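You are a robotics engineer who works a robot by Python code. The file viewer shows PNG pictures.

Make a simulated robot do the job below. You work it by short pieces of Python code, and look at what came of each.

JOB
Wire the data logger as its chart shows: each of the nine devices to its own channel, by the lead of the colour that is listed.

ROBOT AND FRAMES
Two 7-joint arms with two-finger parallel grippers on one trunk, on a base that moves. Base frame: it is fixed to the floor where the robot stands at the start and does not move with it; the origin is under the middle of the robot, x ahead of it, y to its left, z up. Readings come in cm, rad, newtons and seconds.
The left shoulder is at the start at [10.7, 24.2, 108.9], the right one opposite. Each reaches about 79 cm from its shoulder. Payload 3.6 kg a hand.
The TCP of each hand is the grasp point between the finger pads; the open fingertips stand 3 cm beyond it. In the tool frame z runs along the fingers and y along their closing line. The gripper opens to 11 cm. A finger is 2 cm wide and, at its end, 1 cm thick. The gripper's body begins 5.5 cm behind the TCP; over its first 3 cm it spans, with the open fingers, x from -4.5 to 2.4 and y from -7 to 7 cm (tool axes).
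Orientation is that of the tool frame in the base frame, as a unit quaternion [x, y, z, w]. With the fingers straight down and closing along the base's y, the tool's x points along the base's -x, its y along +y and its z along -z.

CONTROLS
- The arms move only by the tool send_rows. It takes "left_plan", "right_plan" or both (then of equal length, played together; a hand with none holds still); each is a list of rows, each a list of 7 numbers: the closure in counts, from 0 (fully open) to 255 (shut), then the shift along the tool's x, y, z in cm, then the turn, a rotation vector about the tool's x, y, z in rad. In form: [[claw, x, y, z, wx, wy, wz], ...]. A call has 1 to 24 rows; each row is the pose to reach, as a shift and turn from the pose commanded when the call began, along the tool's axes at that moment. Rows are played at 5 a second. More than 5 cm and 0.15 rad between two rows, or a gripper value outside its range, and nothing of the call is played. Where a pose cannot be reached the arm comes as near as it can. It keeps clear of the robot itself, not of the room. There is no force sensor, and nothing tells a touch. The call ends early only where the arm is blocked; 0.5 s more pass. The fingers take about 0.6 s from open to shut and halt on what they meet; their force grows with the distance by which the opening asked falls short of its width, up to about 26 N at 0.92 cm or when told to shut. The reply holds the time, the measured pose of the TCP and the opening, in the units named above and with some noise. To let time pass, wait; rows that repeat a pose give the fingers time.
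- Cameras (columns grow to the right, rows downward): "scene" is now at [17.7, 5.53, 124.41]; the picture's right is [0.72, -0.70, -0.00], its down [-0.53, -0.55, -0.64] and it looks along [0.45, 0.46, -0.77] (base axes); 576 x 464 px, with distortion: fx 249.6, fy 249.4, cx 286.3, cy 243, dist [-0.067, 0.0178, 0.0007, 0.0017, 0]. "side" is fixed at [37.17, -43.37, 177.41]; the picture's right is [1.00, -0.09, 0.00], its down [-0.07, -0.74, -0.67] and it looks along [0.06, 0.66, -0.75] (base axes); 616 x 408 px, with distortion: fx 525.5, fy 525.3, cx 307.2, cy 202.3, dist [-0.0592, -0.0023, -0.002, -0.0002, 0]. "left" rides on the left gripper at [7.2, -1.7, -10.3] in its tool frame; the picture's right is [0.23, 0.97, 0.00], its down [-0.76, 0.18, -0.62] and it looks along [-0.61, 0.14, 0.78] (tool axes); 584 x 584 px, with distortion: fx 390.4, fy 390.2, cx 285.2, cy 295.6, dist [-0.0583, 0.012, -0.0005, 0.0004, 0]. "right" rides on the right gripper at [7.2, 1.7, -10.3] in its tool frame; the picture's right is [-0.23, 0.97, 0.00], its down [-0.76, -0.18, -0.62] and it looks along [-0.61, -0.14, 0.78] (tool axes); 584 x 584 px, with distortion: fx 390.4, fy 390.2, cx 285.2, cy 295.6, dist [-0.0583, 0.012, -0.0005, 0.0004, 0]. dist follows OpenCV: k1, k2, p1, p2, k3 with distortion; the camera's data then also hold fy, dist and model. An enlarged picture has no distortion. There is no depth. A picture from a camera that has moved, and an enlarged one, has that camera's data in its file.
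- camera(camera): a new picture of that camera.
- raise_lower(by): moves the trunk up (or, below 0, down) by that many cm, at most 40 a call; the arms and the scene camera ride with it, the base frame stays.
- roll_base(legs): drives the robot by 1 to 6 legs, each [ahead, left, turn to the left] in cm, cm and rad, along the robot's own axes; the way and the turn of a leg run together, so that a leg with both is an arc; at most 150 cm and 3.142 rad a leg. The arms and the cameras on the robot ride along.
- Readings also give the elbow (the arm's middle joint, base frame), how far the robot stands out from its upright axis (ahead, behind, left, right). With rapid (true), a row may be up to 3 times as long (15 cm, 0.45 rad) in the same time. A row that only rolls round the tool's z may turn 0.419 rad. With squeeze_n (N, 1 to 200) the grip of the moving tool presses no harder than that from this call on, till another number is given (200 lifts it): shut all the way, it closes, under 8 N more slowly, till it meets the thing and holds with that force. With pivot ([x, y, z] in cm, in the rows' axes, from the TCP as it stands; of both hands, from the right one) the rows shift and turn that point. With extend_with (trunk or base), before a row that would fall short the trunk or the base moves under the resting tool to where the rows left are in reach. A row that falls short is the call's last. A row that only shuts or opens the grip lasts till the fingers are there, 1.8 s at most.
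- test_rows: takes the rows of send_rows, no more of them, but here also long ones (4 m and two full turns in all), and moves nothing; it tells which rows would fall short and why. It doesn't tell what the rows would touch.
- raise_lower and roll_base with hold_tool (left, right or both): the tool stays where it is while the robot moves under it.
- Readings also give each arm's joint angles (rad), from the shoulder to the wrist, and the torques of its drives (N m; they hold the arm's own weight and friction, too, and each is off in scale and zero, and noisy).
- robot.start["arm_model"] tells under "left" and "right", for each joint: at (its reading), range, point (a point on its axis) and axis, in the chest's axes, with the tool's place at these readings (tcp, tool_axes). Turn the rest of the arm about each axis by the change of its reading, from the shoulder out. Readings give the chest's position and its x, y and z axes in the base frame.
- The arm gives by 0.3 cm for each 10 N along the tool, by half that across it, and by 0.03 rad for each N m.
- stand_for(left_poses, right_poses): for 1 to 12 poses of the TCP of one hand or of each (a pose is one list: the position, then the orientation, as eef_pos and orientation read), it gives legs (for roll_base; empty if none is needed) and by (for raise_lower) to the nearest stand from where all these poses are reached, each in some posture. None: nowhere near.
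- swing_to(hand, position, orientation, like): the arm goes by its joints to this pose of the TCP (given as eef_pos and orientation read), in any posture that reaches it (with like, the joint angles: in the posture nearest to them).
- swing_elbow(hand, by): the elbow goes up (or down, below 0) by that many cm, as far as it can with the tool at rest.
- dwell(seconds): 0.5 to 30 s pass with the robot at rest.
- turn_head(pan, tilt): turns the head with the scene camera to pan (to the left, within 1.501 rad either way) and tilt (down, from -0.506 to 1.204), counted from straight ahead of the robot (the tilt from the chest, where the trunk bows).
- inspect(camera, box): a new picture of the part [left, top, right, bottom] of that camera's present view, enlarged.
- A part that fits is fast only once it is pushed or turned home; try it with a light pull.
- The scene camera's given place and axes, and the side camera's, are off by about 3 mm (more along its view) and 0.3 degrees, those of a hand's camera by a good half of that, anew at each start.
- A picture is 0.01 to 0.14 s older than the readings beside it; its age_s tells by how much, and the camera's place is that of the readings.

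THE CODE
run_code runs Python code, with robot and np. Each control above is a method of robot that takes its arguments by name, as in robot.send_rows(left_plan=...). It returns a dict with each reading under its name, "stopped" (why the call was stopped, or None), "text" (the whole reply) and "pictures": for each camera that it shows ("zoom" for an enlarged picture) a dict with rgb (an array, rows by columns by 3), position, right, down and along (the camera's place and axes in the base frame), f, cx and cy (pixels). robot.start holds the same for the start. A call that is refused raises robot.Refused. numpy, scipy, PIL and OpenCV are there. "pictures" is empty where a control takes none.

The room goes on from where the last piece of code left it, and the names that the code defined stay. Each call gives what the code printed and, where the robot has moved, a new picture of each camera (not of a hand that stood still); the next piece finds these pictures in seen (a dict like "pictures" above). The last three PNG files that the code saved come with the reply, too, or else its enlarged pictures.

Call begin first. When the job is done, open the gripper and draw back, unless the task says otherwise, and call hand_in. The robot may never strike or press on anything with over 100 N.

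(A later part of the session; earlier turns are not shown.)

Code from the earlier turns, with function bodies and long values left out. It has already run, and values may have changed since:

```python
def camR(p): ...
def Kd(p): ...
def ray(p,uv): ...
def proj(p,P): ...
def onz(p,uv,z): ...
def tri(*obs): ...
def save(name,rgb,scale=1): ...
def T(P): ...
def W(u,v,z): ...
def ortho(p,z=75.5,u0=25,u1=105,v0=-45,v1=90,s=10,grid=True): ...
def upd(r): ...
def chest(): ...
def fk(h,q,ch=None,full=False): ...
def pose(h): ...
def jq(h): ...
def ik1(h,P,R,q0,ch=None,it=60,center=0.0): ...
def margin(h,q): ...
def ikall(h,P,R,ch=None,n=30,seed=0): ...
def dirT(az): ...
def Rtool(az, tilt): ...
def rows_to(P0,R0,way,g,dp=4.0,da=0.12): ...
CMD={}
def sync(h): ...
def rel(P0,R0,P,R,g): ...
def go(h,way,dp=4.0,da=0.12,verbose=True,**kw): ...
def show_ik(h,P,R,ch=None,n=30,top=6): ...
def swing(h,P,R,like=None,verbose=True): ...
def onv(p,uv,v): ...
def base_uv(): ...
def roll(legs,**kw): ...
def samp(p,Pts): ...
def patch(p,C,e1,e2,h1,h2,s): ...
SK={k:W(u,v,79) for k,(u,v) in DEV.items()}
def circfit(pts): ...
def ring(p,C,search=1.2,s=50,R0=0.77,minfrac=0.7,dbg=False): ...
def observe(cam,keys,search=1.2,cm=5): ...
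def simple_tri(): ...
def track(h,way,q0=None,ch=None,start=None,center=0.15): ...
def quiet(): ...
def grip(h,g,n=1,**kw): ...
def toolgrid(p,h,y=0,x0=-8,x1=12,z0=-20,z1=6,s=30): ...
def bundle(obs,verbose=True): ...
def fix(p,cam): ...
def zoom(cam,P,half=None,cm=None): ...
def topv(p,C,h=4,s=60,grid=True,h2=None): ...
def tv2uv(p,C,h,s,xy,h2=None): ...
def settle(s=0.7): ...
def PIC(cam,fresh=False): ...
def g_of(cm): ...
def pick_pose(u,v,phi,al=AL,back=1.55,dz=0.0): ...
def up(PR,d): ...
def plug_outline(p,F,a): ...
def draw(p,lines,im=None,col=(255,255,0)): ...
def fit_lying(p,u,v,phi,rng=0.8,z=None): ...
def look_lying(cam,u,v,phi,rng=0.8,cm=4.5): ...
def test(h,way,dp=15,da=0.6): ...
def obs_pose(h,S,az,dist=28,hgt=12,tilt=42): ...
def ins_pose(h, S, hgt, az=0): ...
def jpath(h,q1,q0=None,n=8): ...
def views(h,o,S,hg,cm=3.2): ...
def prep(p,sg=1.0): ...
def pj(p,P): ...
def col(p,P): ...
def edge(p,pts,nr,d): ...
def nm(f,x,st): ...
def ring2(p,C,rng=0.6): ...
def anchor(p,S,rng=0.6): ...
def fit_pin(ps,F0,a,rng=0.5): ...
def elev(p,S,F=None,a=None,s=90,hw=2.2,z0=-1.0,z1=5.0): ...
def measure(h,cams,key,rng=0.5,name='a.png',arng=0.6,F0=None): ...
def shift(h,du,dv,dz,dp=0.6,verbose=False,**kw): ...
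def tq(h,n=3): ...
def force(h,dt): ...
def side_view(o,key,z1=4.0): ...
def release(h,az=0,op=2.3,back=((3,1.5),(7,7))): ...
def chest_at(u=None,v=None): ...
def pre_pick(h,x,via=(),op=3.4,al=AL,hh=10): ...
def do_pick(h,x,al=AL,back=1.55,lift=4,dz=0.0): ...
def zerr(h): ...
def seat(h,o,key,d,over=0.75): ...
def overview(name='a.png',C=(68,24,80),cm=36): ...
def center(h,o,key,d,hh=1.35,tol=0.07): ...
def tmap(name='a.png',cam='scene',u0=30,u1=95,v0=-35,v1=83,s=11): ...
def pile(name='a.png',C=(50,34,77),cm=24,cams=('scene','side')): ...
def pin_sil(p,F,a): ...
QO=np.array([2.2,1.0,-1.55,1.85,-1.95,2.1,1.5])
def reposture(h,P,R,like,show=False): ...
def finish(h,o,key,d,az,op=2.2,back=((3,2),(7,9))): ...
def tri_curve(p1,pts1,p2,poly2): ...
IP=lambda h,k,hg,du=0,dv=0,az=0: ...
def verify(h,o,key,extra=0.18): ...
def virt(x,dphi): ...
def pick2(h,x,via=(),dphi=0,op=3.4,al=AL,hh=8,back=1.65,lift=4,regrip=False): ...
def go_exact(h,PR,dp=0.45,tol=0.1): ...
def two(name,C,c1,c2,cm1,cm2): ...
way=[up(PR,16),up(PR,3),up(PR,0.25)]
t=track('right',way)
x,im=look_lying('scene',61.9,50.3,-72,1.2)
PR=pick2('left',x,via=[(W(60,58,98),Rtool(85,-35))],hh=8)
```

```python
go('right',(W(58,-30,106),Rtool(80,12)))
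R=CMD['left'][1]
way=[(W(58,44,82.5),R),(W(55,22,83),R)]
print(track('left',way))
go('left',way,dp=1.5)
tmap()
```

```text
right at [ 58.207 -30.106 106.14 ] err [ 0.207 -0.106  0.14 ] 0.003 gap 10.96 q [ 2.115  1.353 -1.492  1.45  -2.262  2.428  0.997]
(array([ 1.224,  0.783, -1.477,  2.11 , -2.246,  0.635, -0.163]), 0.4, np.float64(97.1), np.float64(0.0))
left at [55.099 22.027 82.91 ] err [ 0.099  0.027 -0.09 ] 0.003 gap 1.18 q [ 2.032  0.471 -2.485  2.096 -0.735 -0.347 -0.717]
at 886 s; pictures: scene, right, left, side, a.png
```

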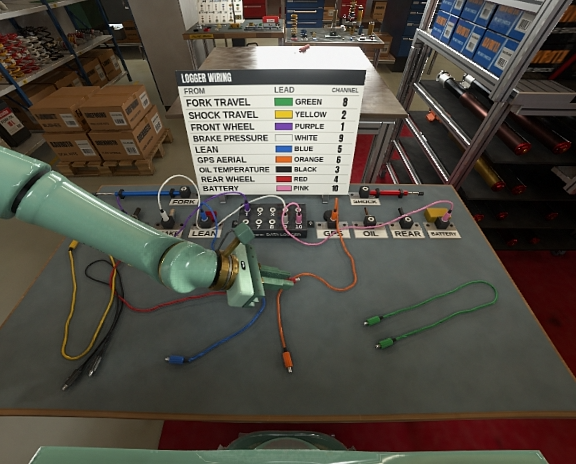

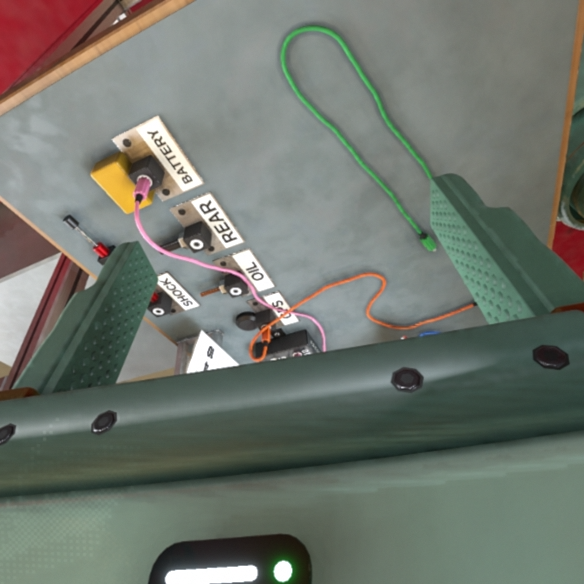

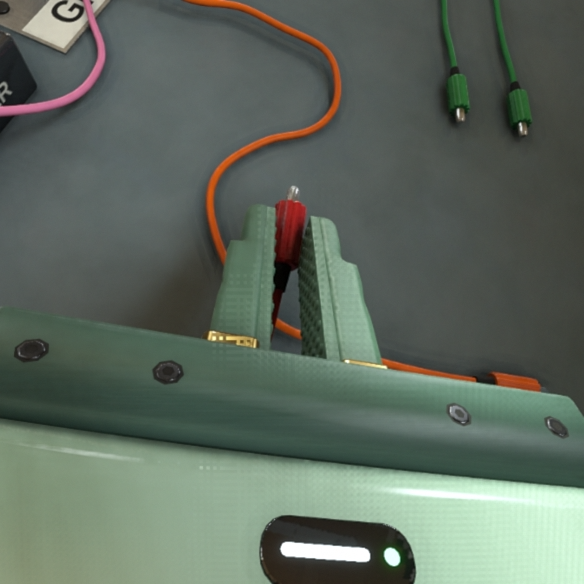

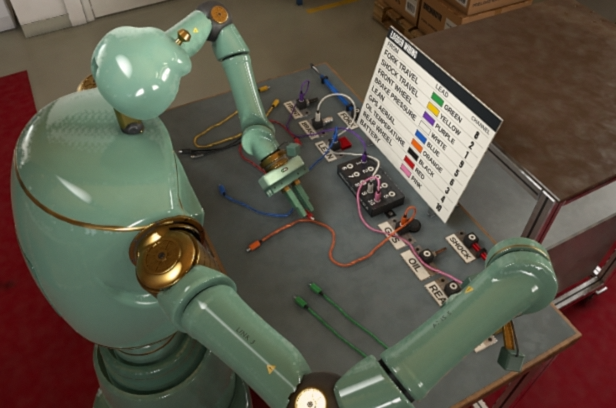

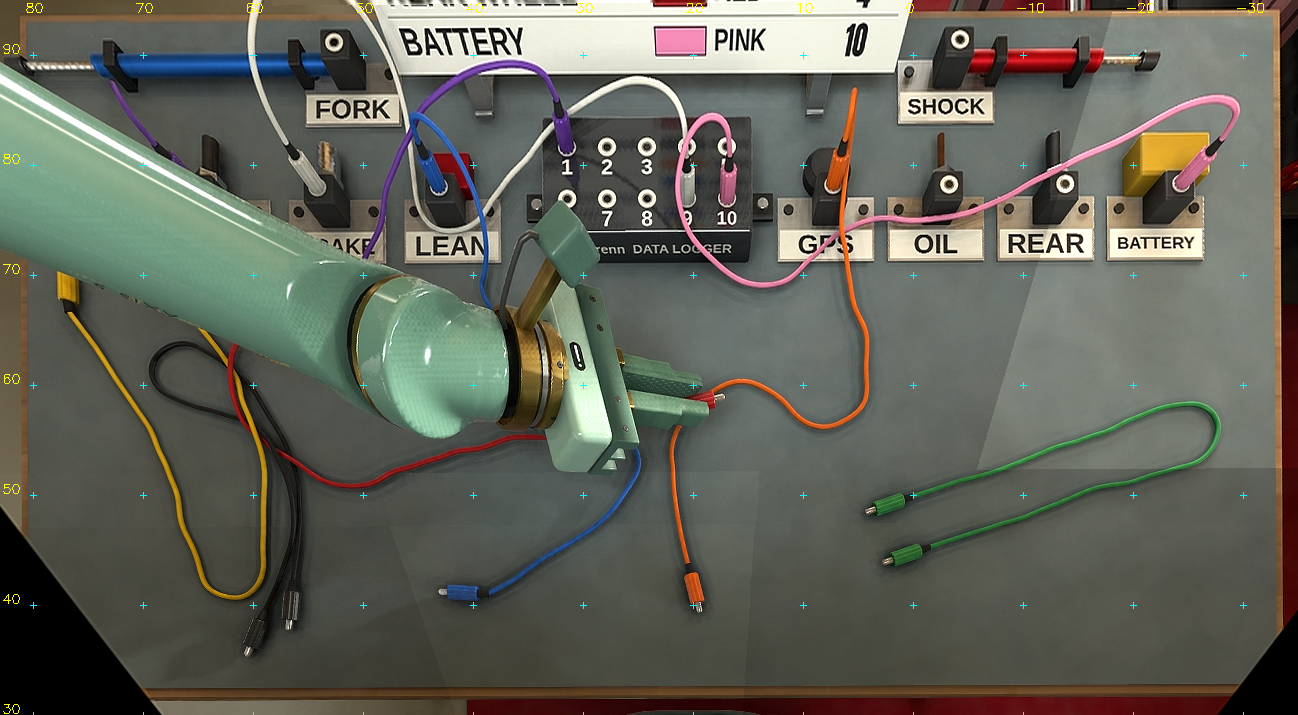

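```python
two('a.png',(58,61,76.5),'scene','side',9,13)
```

```text
at 886 s; pictures: a.png
```

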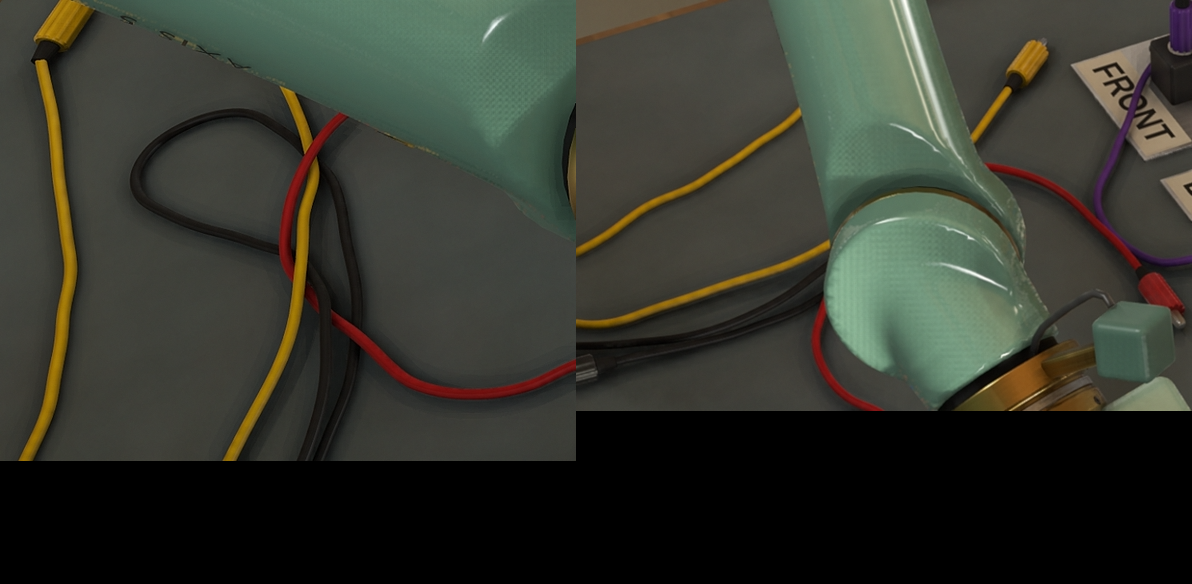

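```python
PR=pick_pose(50,43,-85,back=1.65)
R=CMD['left'][1]
go('left',[(W(56,34,83),R),(W(54,44,83),R)],dp=1.5)
t=track('left',[up(PR,3),up(PR,0.25)]);print(t)
if t[3]<0.3:
    go('left',up(PR,3),dp=1.5,da=0.06);go('left',up(PR,0.25),dp=0.7)
    grip('left',g_of(3.0),n=2)
    go('left',[up(PR,6),(W(56,60,100),Rtool(85,-40))],dp=3)
    two('b.png',(63,56,76.5),'left','side',11,13)
    tmap()
```

```text
left at [54.118 43.939 82.92 ] err [ 0.118 -0.061 -0.08 ] 0.003 gap 1.16 q [ 1.522  1.368 -1.847  2.03  -0.906  0.602 -1.593]
(array([ 1.141,  1.409, -1.556,  1.957, -0.921,  0.811, -1.922]), 0.49, np.float64(105.4), np.float64(0.0))
left at [49.698 46.55  81.53 ] err [ 0.006  0.03  -0.01 ] 0.006 gap 1.16 q [ 1.452  1.447 -1.836  2.011 -0.885  0.805 -1.901]
left at [49.71 46.61 78.85] err [0.018 0.089 0.06 ] 0.006 gap 1.16 q [ 1.386  1.398 -1.841  1.948 -0.824  0.768 -1.988]
left grip 185 gap 3.06
left at [56.044 60.022 99.93 ] err [ 0.044  0.022 -0.07 ] 0.007 gap 3.06 q [ 1.859  1.429 -1.52   1.621 -1.487  1.93  -2.046]
at 897 s; pictures: scene, left, side, b.png, a.png
```

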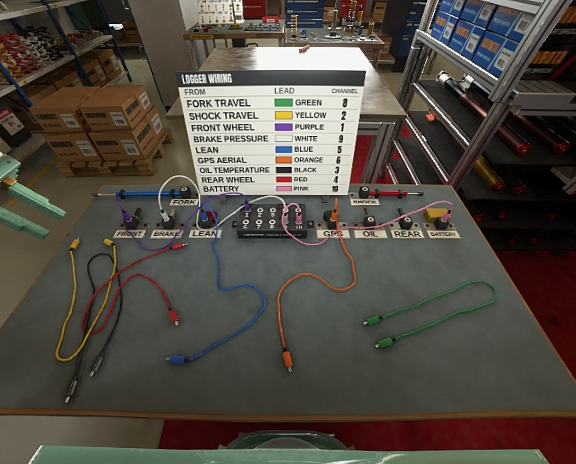

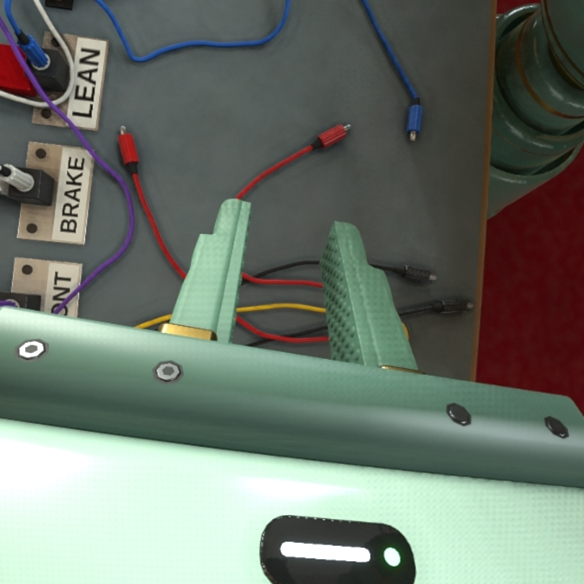

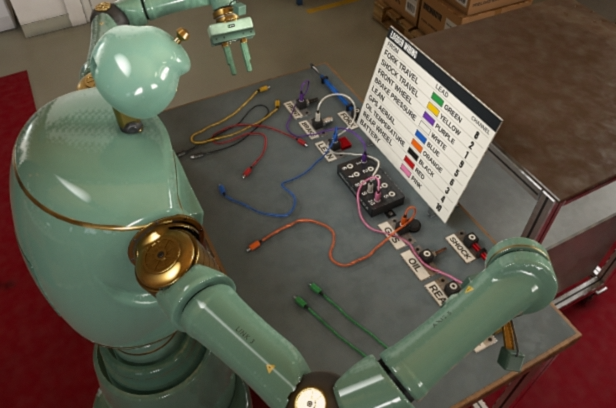

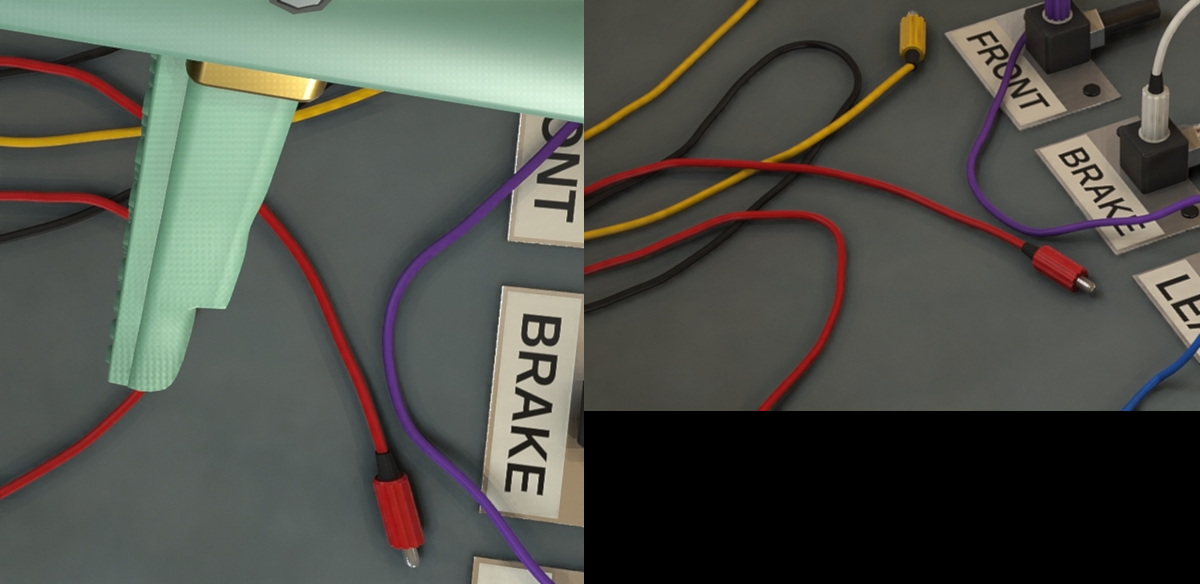

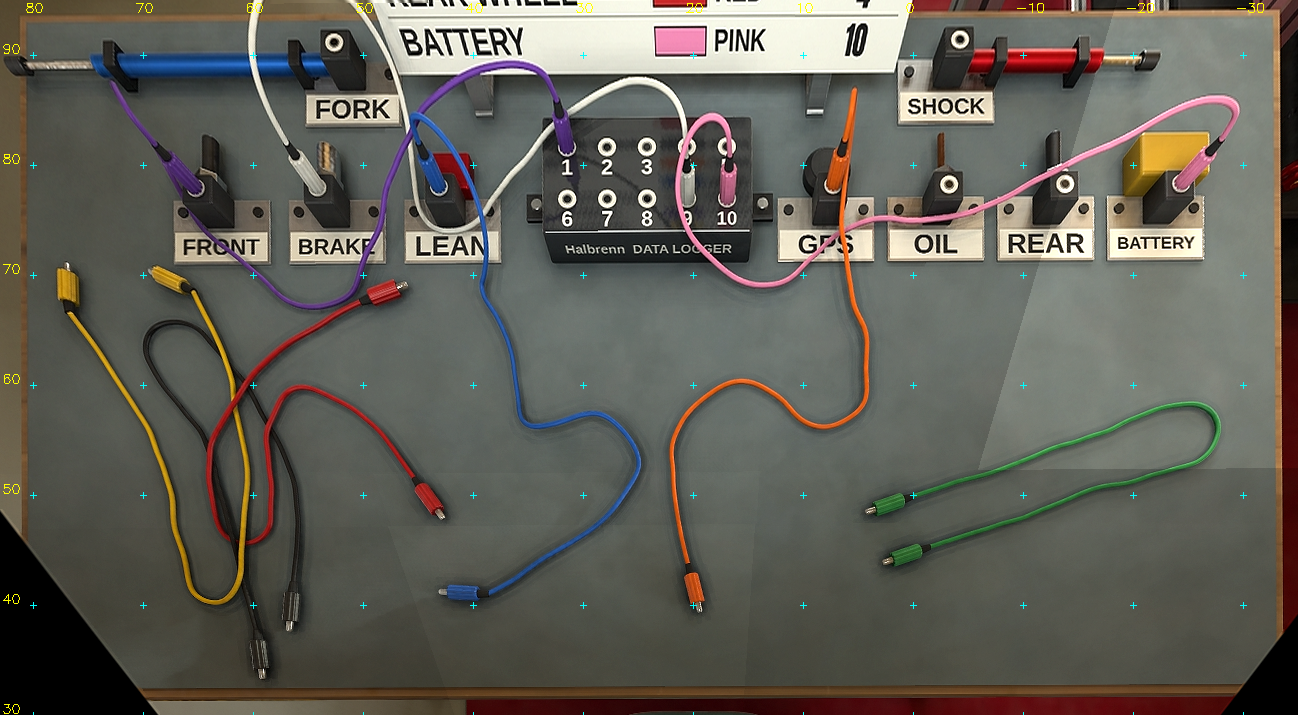

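```python
go('right',(W(58,-18,106),Rtool(80,12)))
roll([[0,0,0]]) if False else None
(bu,bv),hd=base_uv();print(bu,bv,hd)
```

```text
right at [ 58.15  -17.886 105.86 ] err [ 0.15   0.114 -0.14 ] 0.003 gap 10.96 q [ 1.972  1.267 -1.335  1.773 -2.094  2.276  1.51 ]
11.150716134870805 19.5329856826736 0.003935746031829557
at 898 s; pictures: scene, right, side
```

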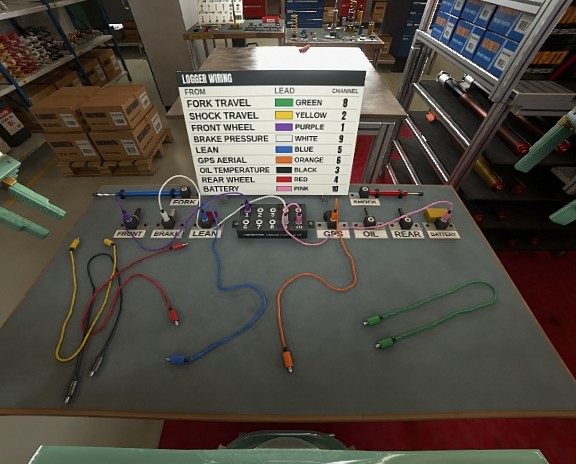

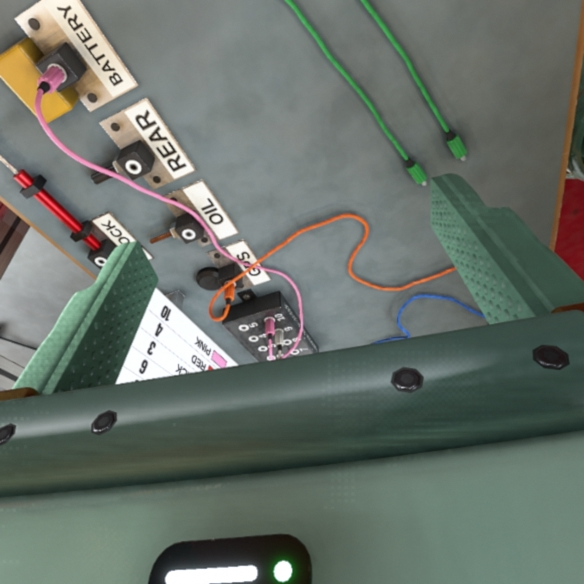

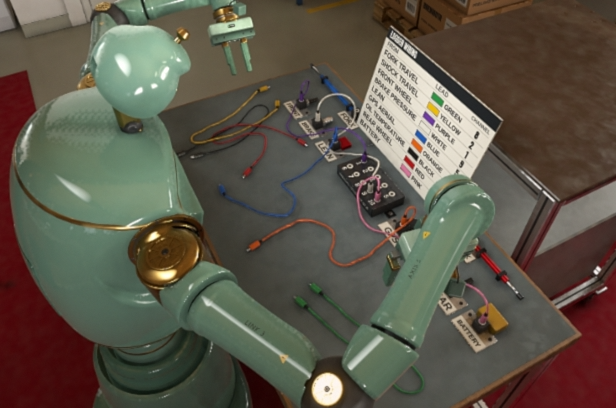

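```python
x,im=look_lying('scene',68.8,46.6,-72,1.2)
PR=pick2('left',x,via=[(W(62,58,98),Rtool(100,-45))],dphi=10,op=2.8,hh=9)
def base_to(v,u=11.2,**kw):
    (bu,bv),hd=base_uv();d=np.array([u-bu,v-bv]);c,s=np.cos(hd),np.sin(hd)
    return roll([[float(c*d[0]+s*d[1]),float(-s*d[0]+c*d[1]),float(-hd) if abs(hd)>0.01 else 0.0]],**kw)
for bv in (19.5,28,36):
    ch=chest_at(v=bv)
    for Pq,Rq in [(W(56,66,146),Rtool(100,-85)),(W(54,62,146),Rtool(110,-85)),(W(54,66,146),Rtool(130,-85))]:
        q,e=ik1('left',Pq,Rq,jq('left'),ch,center=0.2);print(bv,T(Pq),q.round(2),round(e,2))
```

```text
scene plug [ 68.55  46.63 -68.94]
track (array([ 1.055,  1.128, -1.243,  1.537, -1.049,  0.695, -1.481]), 0.81, np.float64(100.4), np.float64(0.0))
left grip 189 gap 2.87
left at [66.901 49.847 80.93 ] err [-0.111  0.046 -0.11 ] 0.002 gap 2.87 q [ 1.372  1.185 -1.609  1.595 -0.819  0.614 -1.548]
left plug [ 68.51  46.91 -69.45]
left plug [ 68.51  46.9  -68.12]
left at [66.988 50.039 78.86 ] err [ 0.055 -0.008  0.32 ] 0.005 gap 2.86 q [ 1.299  1.157 -1.58   1.55  -0.773  0.59  -1.613]
left grip 198 gap 2.43
left grip 210 gap 1.96
left grip 219 gap 1.65
left grip 255 gap 1.17
left at [66.854 50.027 82.49 ] err [-0.079 -0.02  -0.05 ] 0.006 gap 1.17 q [ 1.412  1.213 -1.618  1.637 -0.876  0.609 -1.457]
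19.5 [ 56.  66. 146.] [ 2.71  0.84 -1.36  0.33 -1.43  2.52 -1.79] 7.65
19.5 [ 54.  62. 146.] [ 2.51  0.98 -0.97  0.75 -1.49  2.23 -1.32] 0.0
19.5 [ 54.  66. 146.] [ 2.48  1.09 -0.84  0.94 -1.69  2.03 -1.06] 0.0
28 [ 56.  66. 146.] [ 2.47  0.87 -1.02  0.69 -1.36  2.25 -1.4 ] 0.0
28 [ 54.  62. 146.] [ 2.3   1.   -0.77  1.18 -1.33  1.83 -0.9 ] 0.0
28 [ 54.  66. 146.] [ 2.31  1.1  -0.72  1.32 -1.59  1.75 -0.68] 0.0
36 [ 56.  66. 146.] [ 2.3   0.89 -0.85  1.08 -1.21  1.84 -1.01] 0.0
36 [ 54.  62. 146.] [ 2.25  0.94 -0.76  1.41 -1.29  1.56 -0.63] 0.0
36 [ 54.  66. 146.] [ 2.28  1.05 -0.72  1.54 -1.59  1.55 -0.39] 0.0
at 910 s; pictures: scene, left, side, a.png
```

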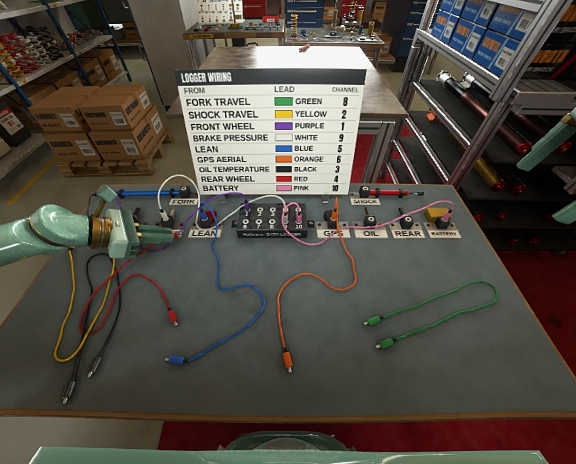

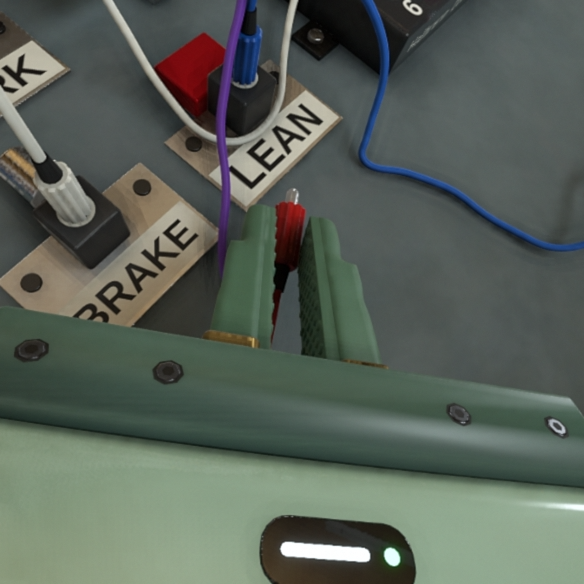

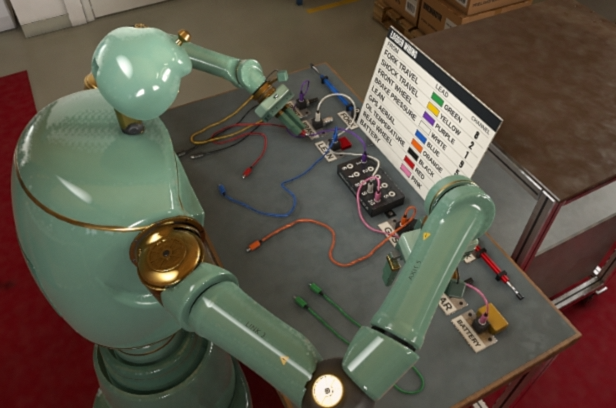

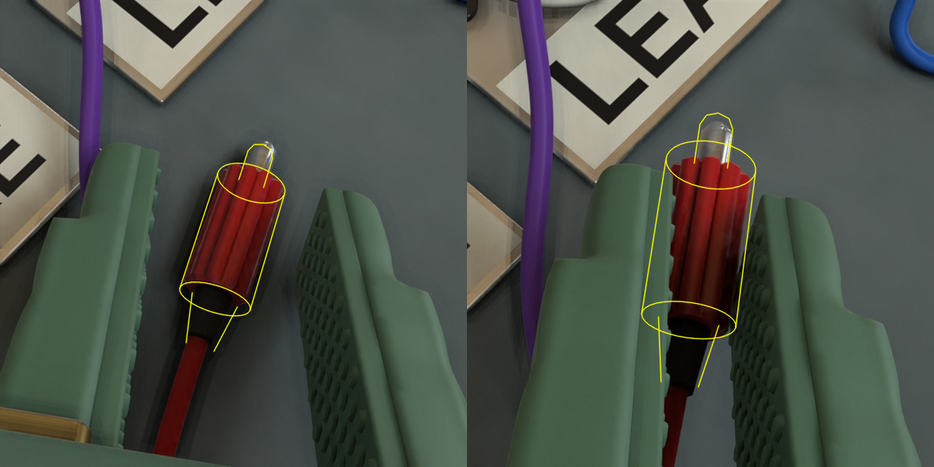

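```python
go('left',(W(62,53,92),Rtool(115,-60)),dp=2)
base_to(32,hold_tool='left')
way=[(W(58,62,104),Rtool(115,-75)),(W(55,66,120),Rtool(115,-85))]
print(track('left',way))
go('left',way,dp=2)
settle()
two('a.png',(50,62,80),'scene','side',17,20)
```

```text
left at [61.856 52.865 91.85 ] err [-0.144 -0.135 -0.15 ] 0.004 gap 1.17 q [ 1.466  1.443 -1.494  1.789 -0.84   0.901 -1.614]
base (array([11.027, 32.65 ]), np.float64(0.001935746031829555)) t 915.3
(array([ 1.531,  1.703, -0.953,  1.945, -0.488,  1.095, -1.404]), 0.45, np.float64(107.6), np.float64(0.0))
left at [ 55.078  65.894 120.38 ] err [ 0.078 -0.106  0.38 ] 0.004 gap 1.17 q [ 1.663  1.695 -1.072  1.95  -0.515  1.096 -1.377]
at 920 s; pictures: scene, right, left, side, a.png
```

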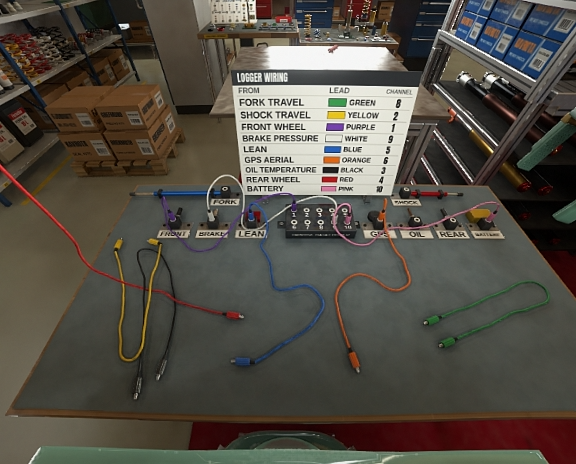

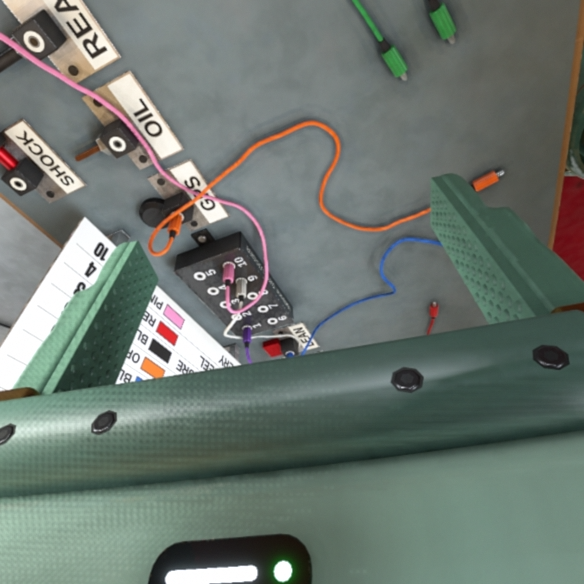

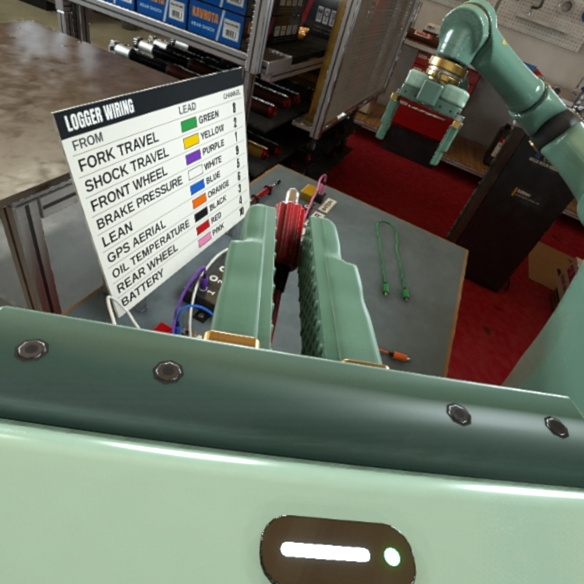

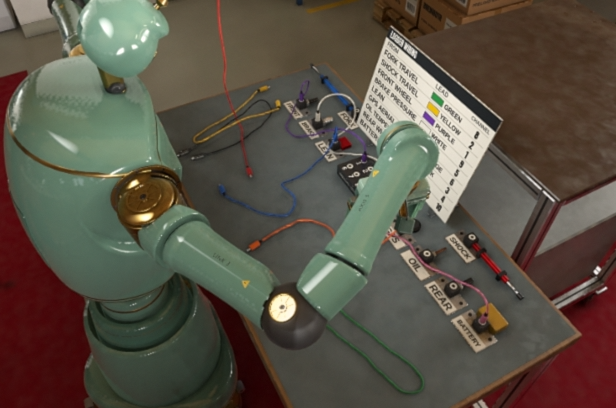

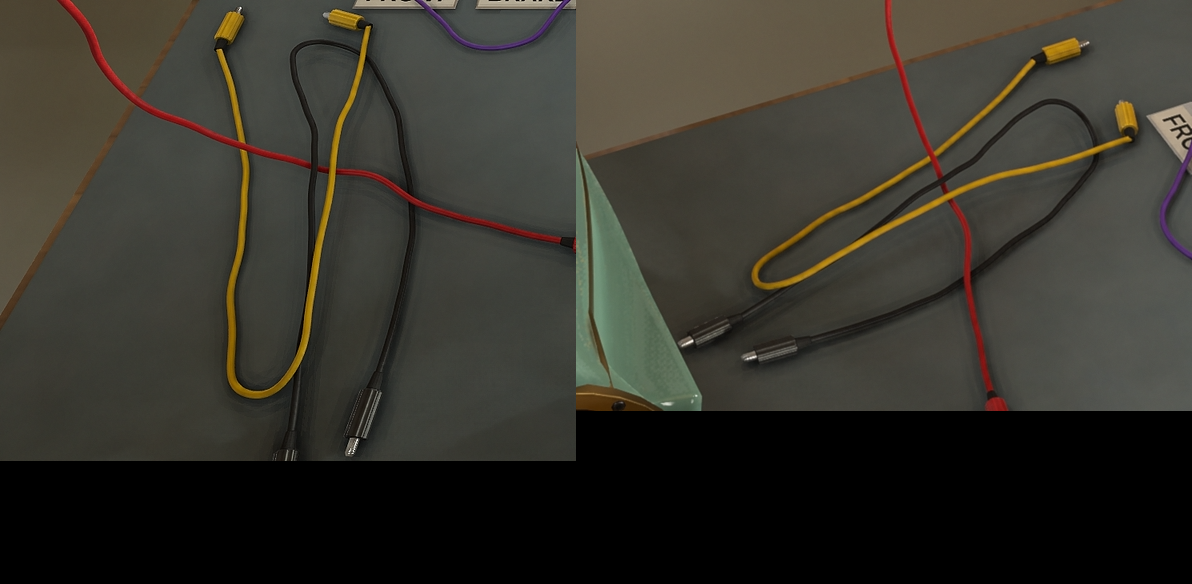

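```python
way=[(W(55,66,134),Rtool(118,-87)),(W(55,64,147),Rtool(120,-88))]
print(track('left',way))
go('left',way,dp=1.0)
settle(1.5)
two('a.png',(52,62,82),'scene','side',17,20)
```

```text
(array([ 2.27 ,  1.024, -0.742,  1.35 , -1.393,  1.583, -0.639]), 0.6, np.float64(111.9), np.float64(0.0))
left at [ 55.111  64.312 147.29 ] err [0.111 0.312 0.29 ] 0.004 gap 1.17 q [ 2.377  1.072 -0.929  1.344 -1.26   1.518 -0.668]
at 930 s; pictures: scene, left, side, a.png
```

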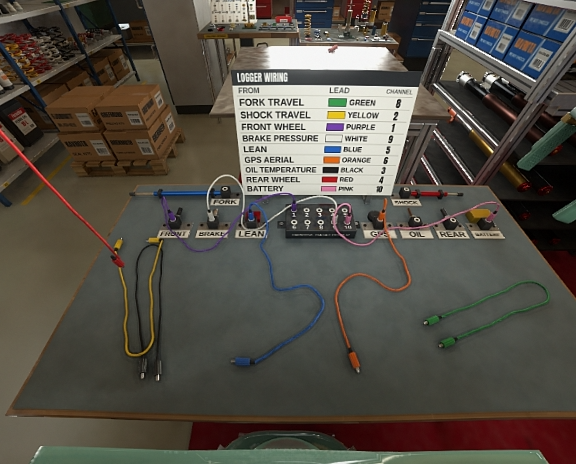

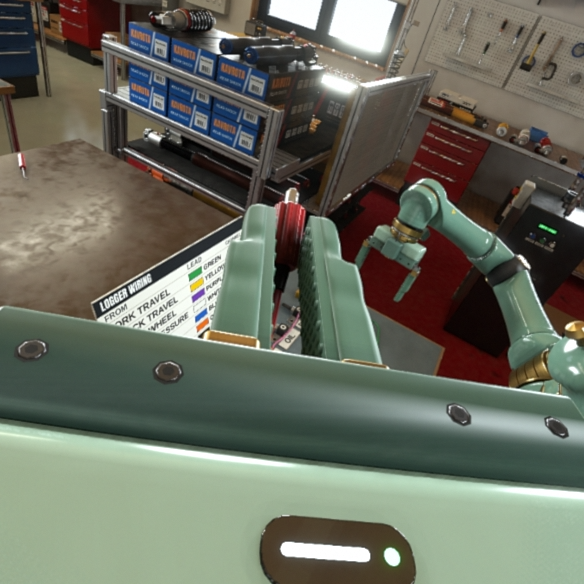

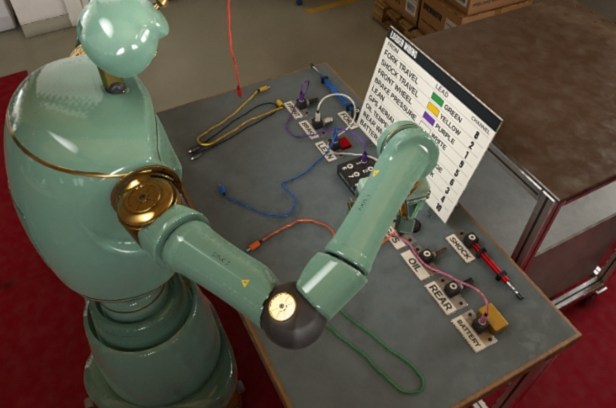

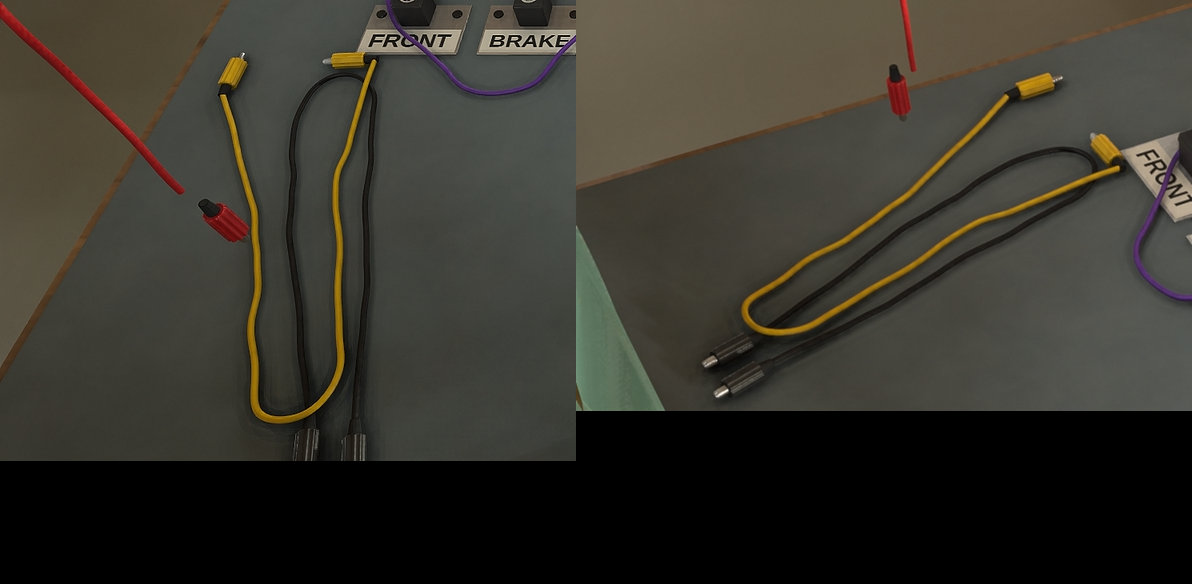

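```python
Ra=Rtool(120,-88)
way1=[(W(57,49,147),Ra)]
way2=[(W(57,47,139),Ra),(W(57,38,133),Rtool(105,-80)),(W(58,28,124),Rtool(85,-60)),(W(59,22,112),Rtool(55,-25)),(W(61,21,101),Rtool(25,10))]
print(track('left',way1+way2))
go('right',(W(58,-22,106),Rtool(80,12)))
go('left',way1,dp=1.2)
robot.dwell(seconds=4)
go('left',way2[:3],dp=1.3)
settle()
two('a.png',(54,48,80),'scene','side',17,20)
```

```text
(array([ 2.213, -0.222, -1.782,  1.192, -1.819,  1.804, -1.913]), 0.18, np.float64(116.4), np.float64(0.0))
right at [ 58.186 -21.973 106.51 ] err [0.186 0.027 0.51 ] 0.003 gap 10.96 q [ 2.155  1.337 -1.536  1.279 -2.358  2.494  0.785]
left at [ 57.021  49.073 147.25 ] err [0.021 0.073 0.25 ] 0.003 gap 1.16 q [ 2.367  0.866 -0.986  1.573 -1.377  1.148 -0.239]
left at [ 58.032  28.083 124.44 ] err [0.032 0.083 0.44 ] 0.003 gap 1.16 q [ 2.068  0.438 -1.171  1.59  -1.26   1.272 -0.744]
at 952 s; pictures: scene, right, left, side, a.png
```

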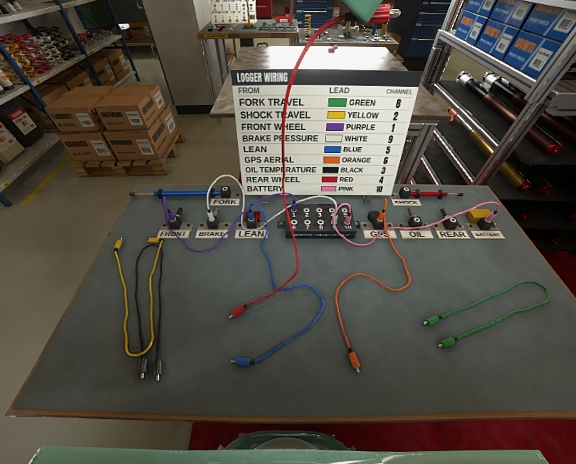

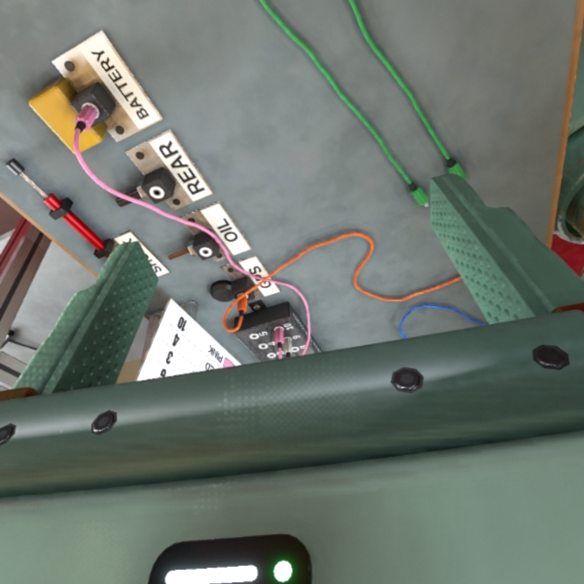

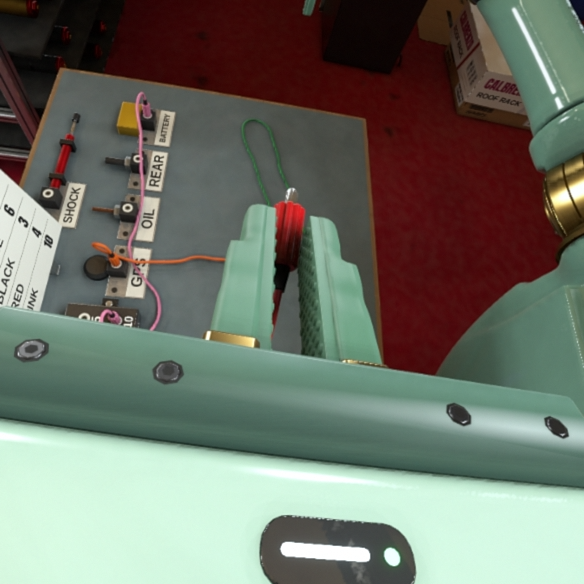

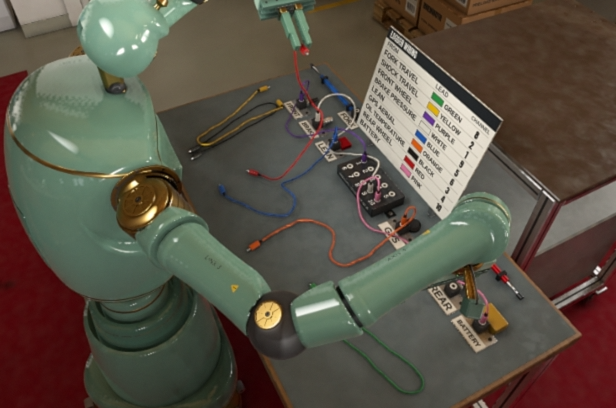

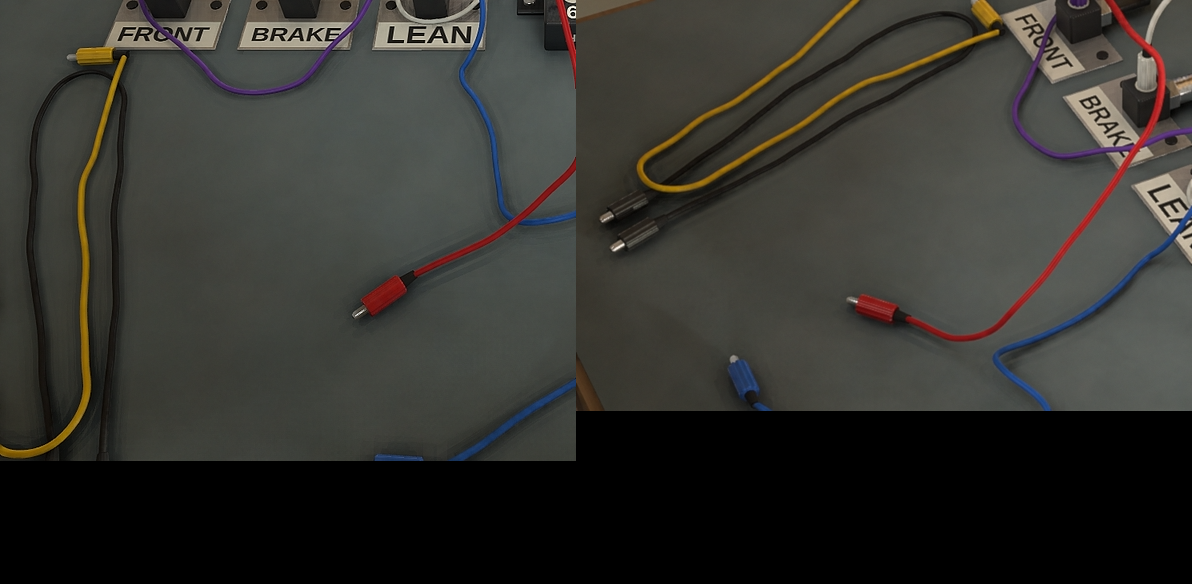

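```python
base_to(20,hold_tool='both')
way=[(W(55,17,123),Rtool(75,-50)),(W(56,15,112),Rtool(50,-20)),(W(60,19,101),Rtool(20,15)),IP('left',4,14,du=-10)]
t=track('left',way);print(t)
if t[3]<0.3:
    go('left',way,dp=2)
    OP=obs_pose('right',SK[4],75,30,17,40);print(T(OP[0]),track('right',[OP]))
    go('right',OP)
    settle()
    two('a.png',(77,21,82),'right','left',7,7)
```

```text
base (array([11.271, 20.002]), np.float64(0.0009357460318295541)) t 955.6
(array([ 2.252,  0.184, -1.98 ,  1.821, -2.253,  1.41 , -1.823]), 0.53, np.float64(117.9), np.float64(0.0))
left at [66.39  20.569 97.49 ] err [-0.127 -0.014  0.366] 0.008 gap 1.16 q [ 2.251  0.182 -1.979  1.826 -2.255  1.407 -1.817]
[75.426  2.888 93.208] (array([ 1.623,  0.72 , -1.35 ,  1.33 , -1.611,  1.324,  1.958]), 0.67, np.float64(106.3), np.float64(0.0))
right at [75.288  2.987 93.67 ] err [-0.138  0.099  0.462] 0.006 gap 10.96 q [ 1.459  0.675 -1.066  1.335 -1.855  1.496  1.932]
at 964 s; pictures: scene, right, left, side, a.png
```

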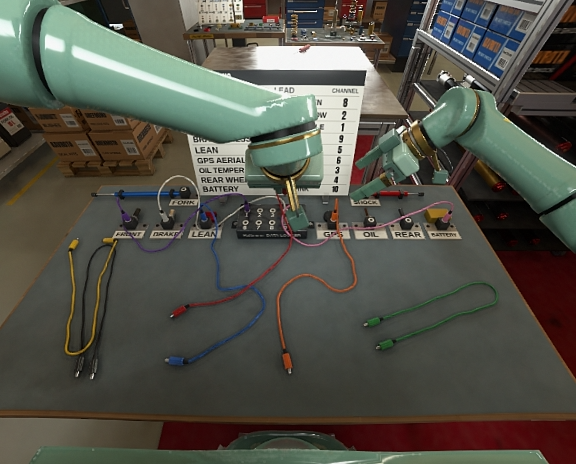

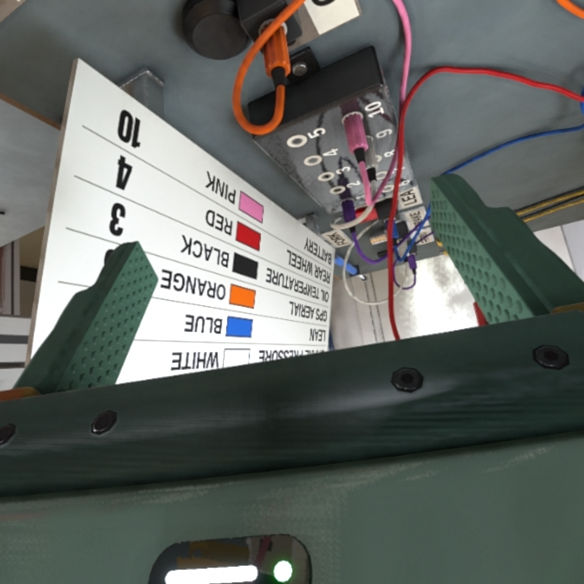

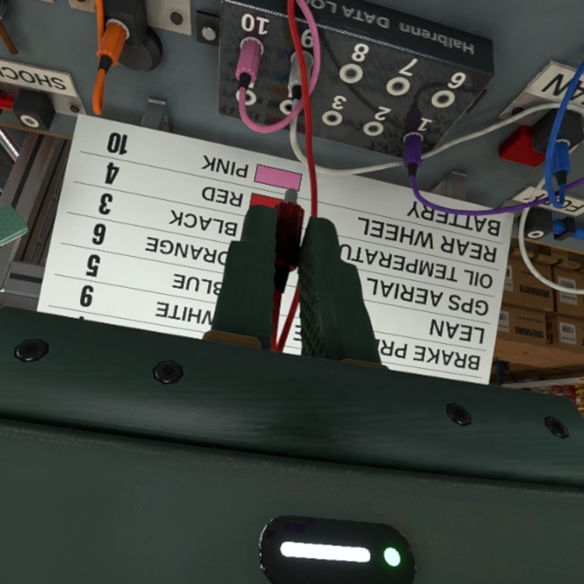

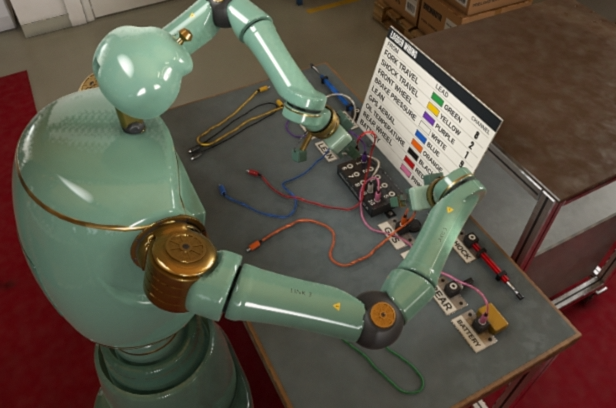

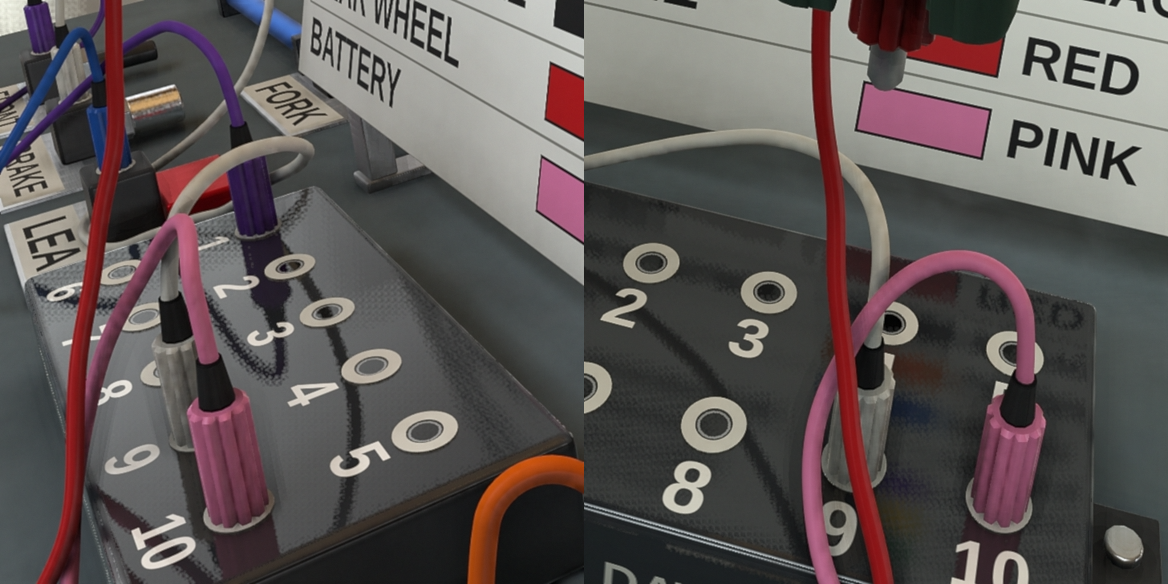

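```python
go('left',[IP('left',4,12,du=-4,dv=0.5),IP('left',4,10,du=0.3),IP('left',4,6.5,du=0.3)],dp=1.0)
settle()
two('a.png',(77,21,85),'right','left',8,8)
```

```text
left at [76.752 20.573 89.77 ] err [-0.065 -0.009  0.146] 0.006 gap 1.16 q [ 2.002  0.084 -2.047  1.356 -2.246  1.187 -1.997]
at 968 s; pictures: scene, left, side, a.png
```

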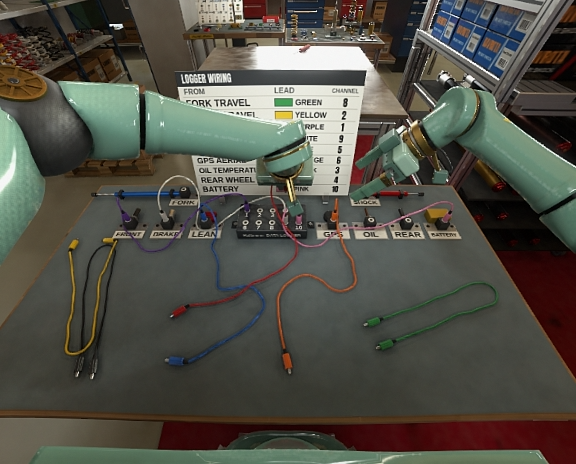

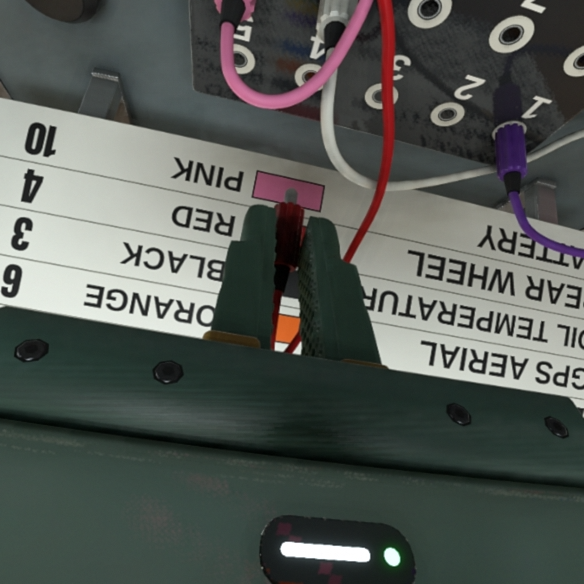

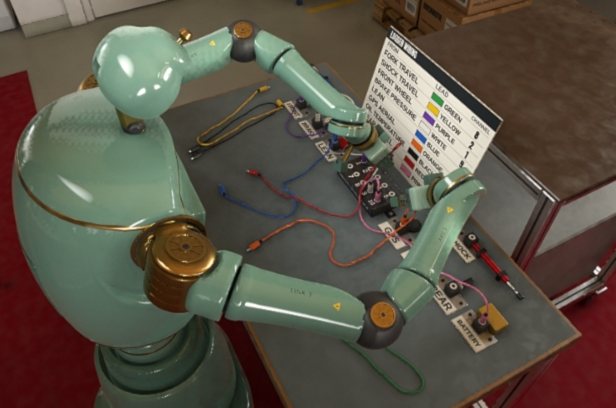

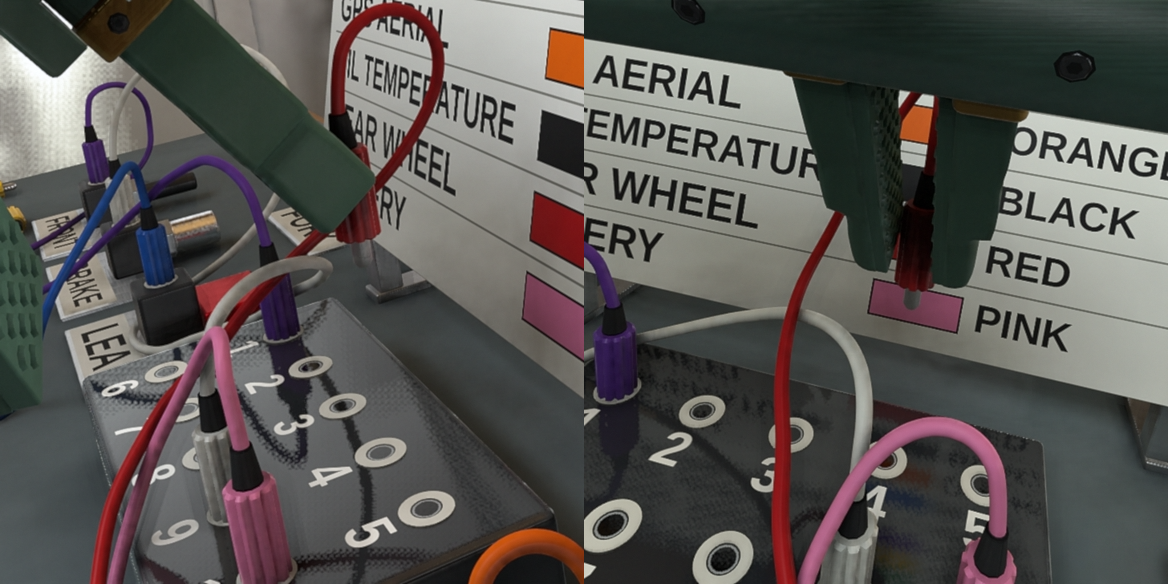

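```python
go('left',[IP('left',4,4,du=0.3),IP('left',4,2.4)],dp=0.6)
d=measure('left',['left','right'],4)
two('b.png',(77,21,83),'right','left',6,6)
```

```text
left at [76.568 20.678 85.78 ] err [0.051 0.095 0.256] 0.003 gap 1.16 q [ 1.929  0.068 -2.08   1.333 -2.309  1.143 -1.932]
offset [ 0.26 -0.08  2.69] score 1.26 model [0.02 0.08 2.65] anch [(array([-0.19, -0.08,  0.  ]), np.float64(1.018), np.float64(1.54)), (array([-0.1 , -0.05,  0.  ]), np.float64(0.995), np.float64(2.02))]
at 971 s; pictures: scene, left, side, a.png, b.png
```

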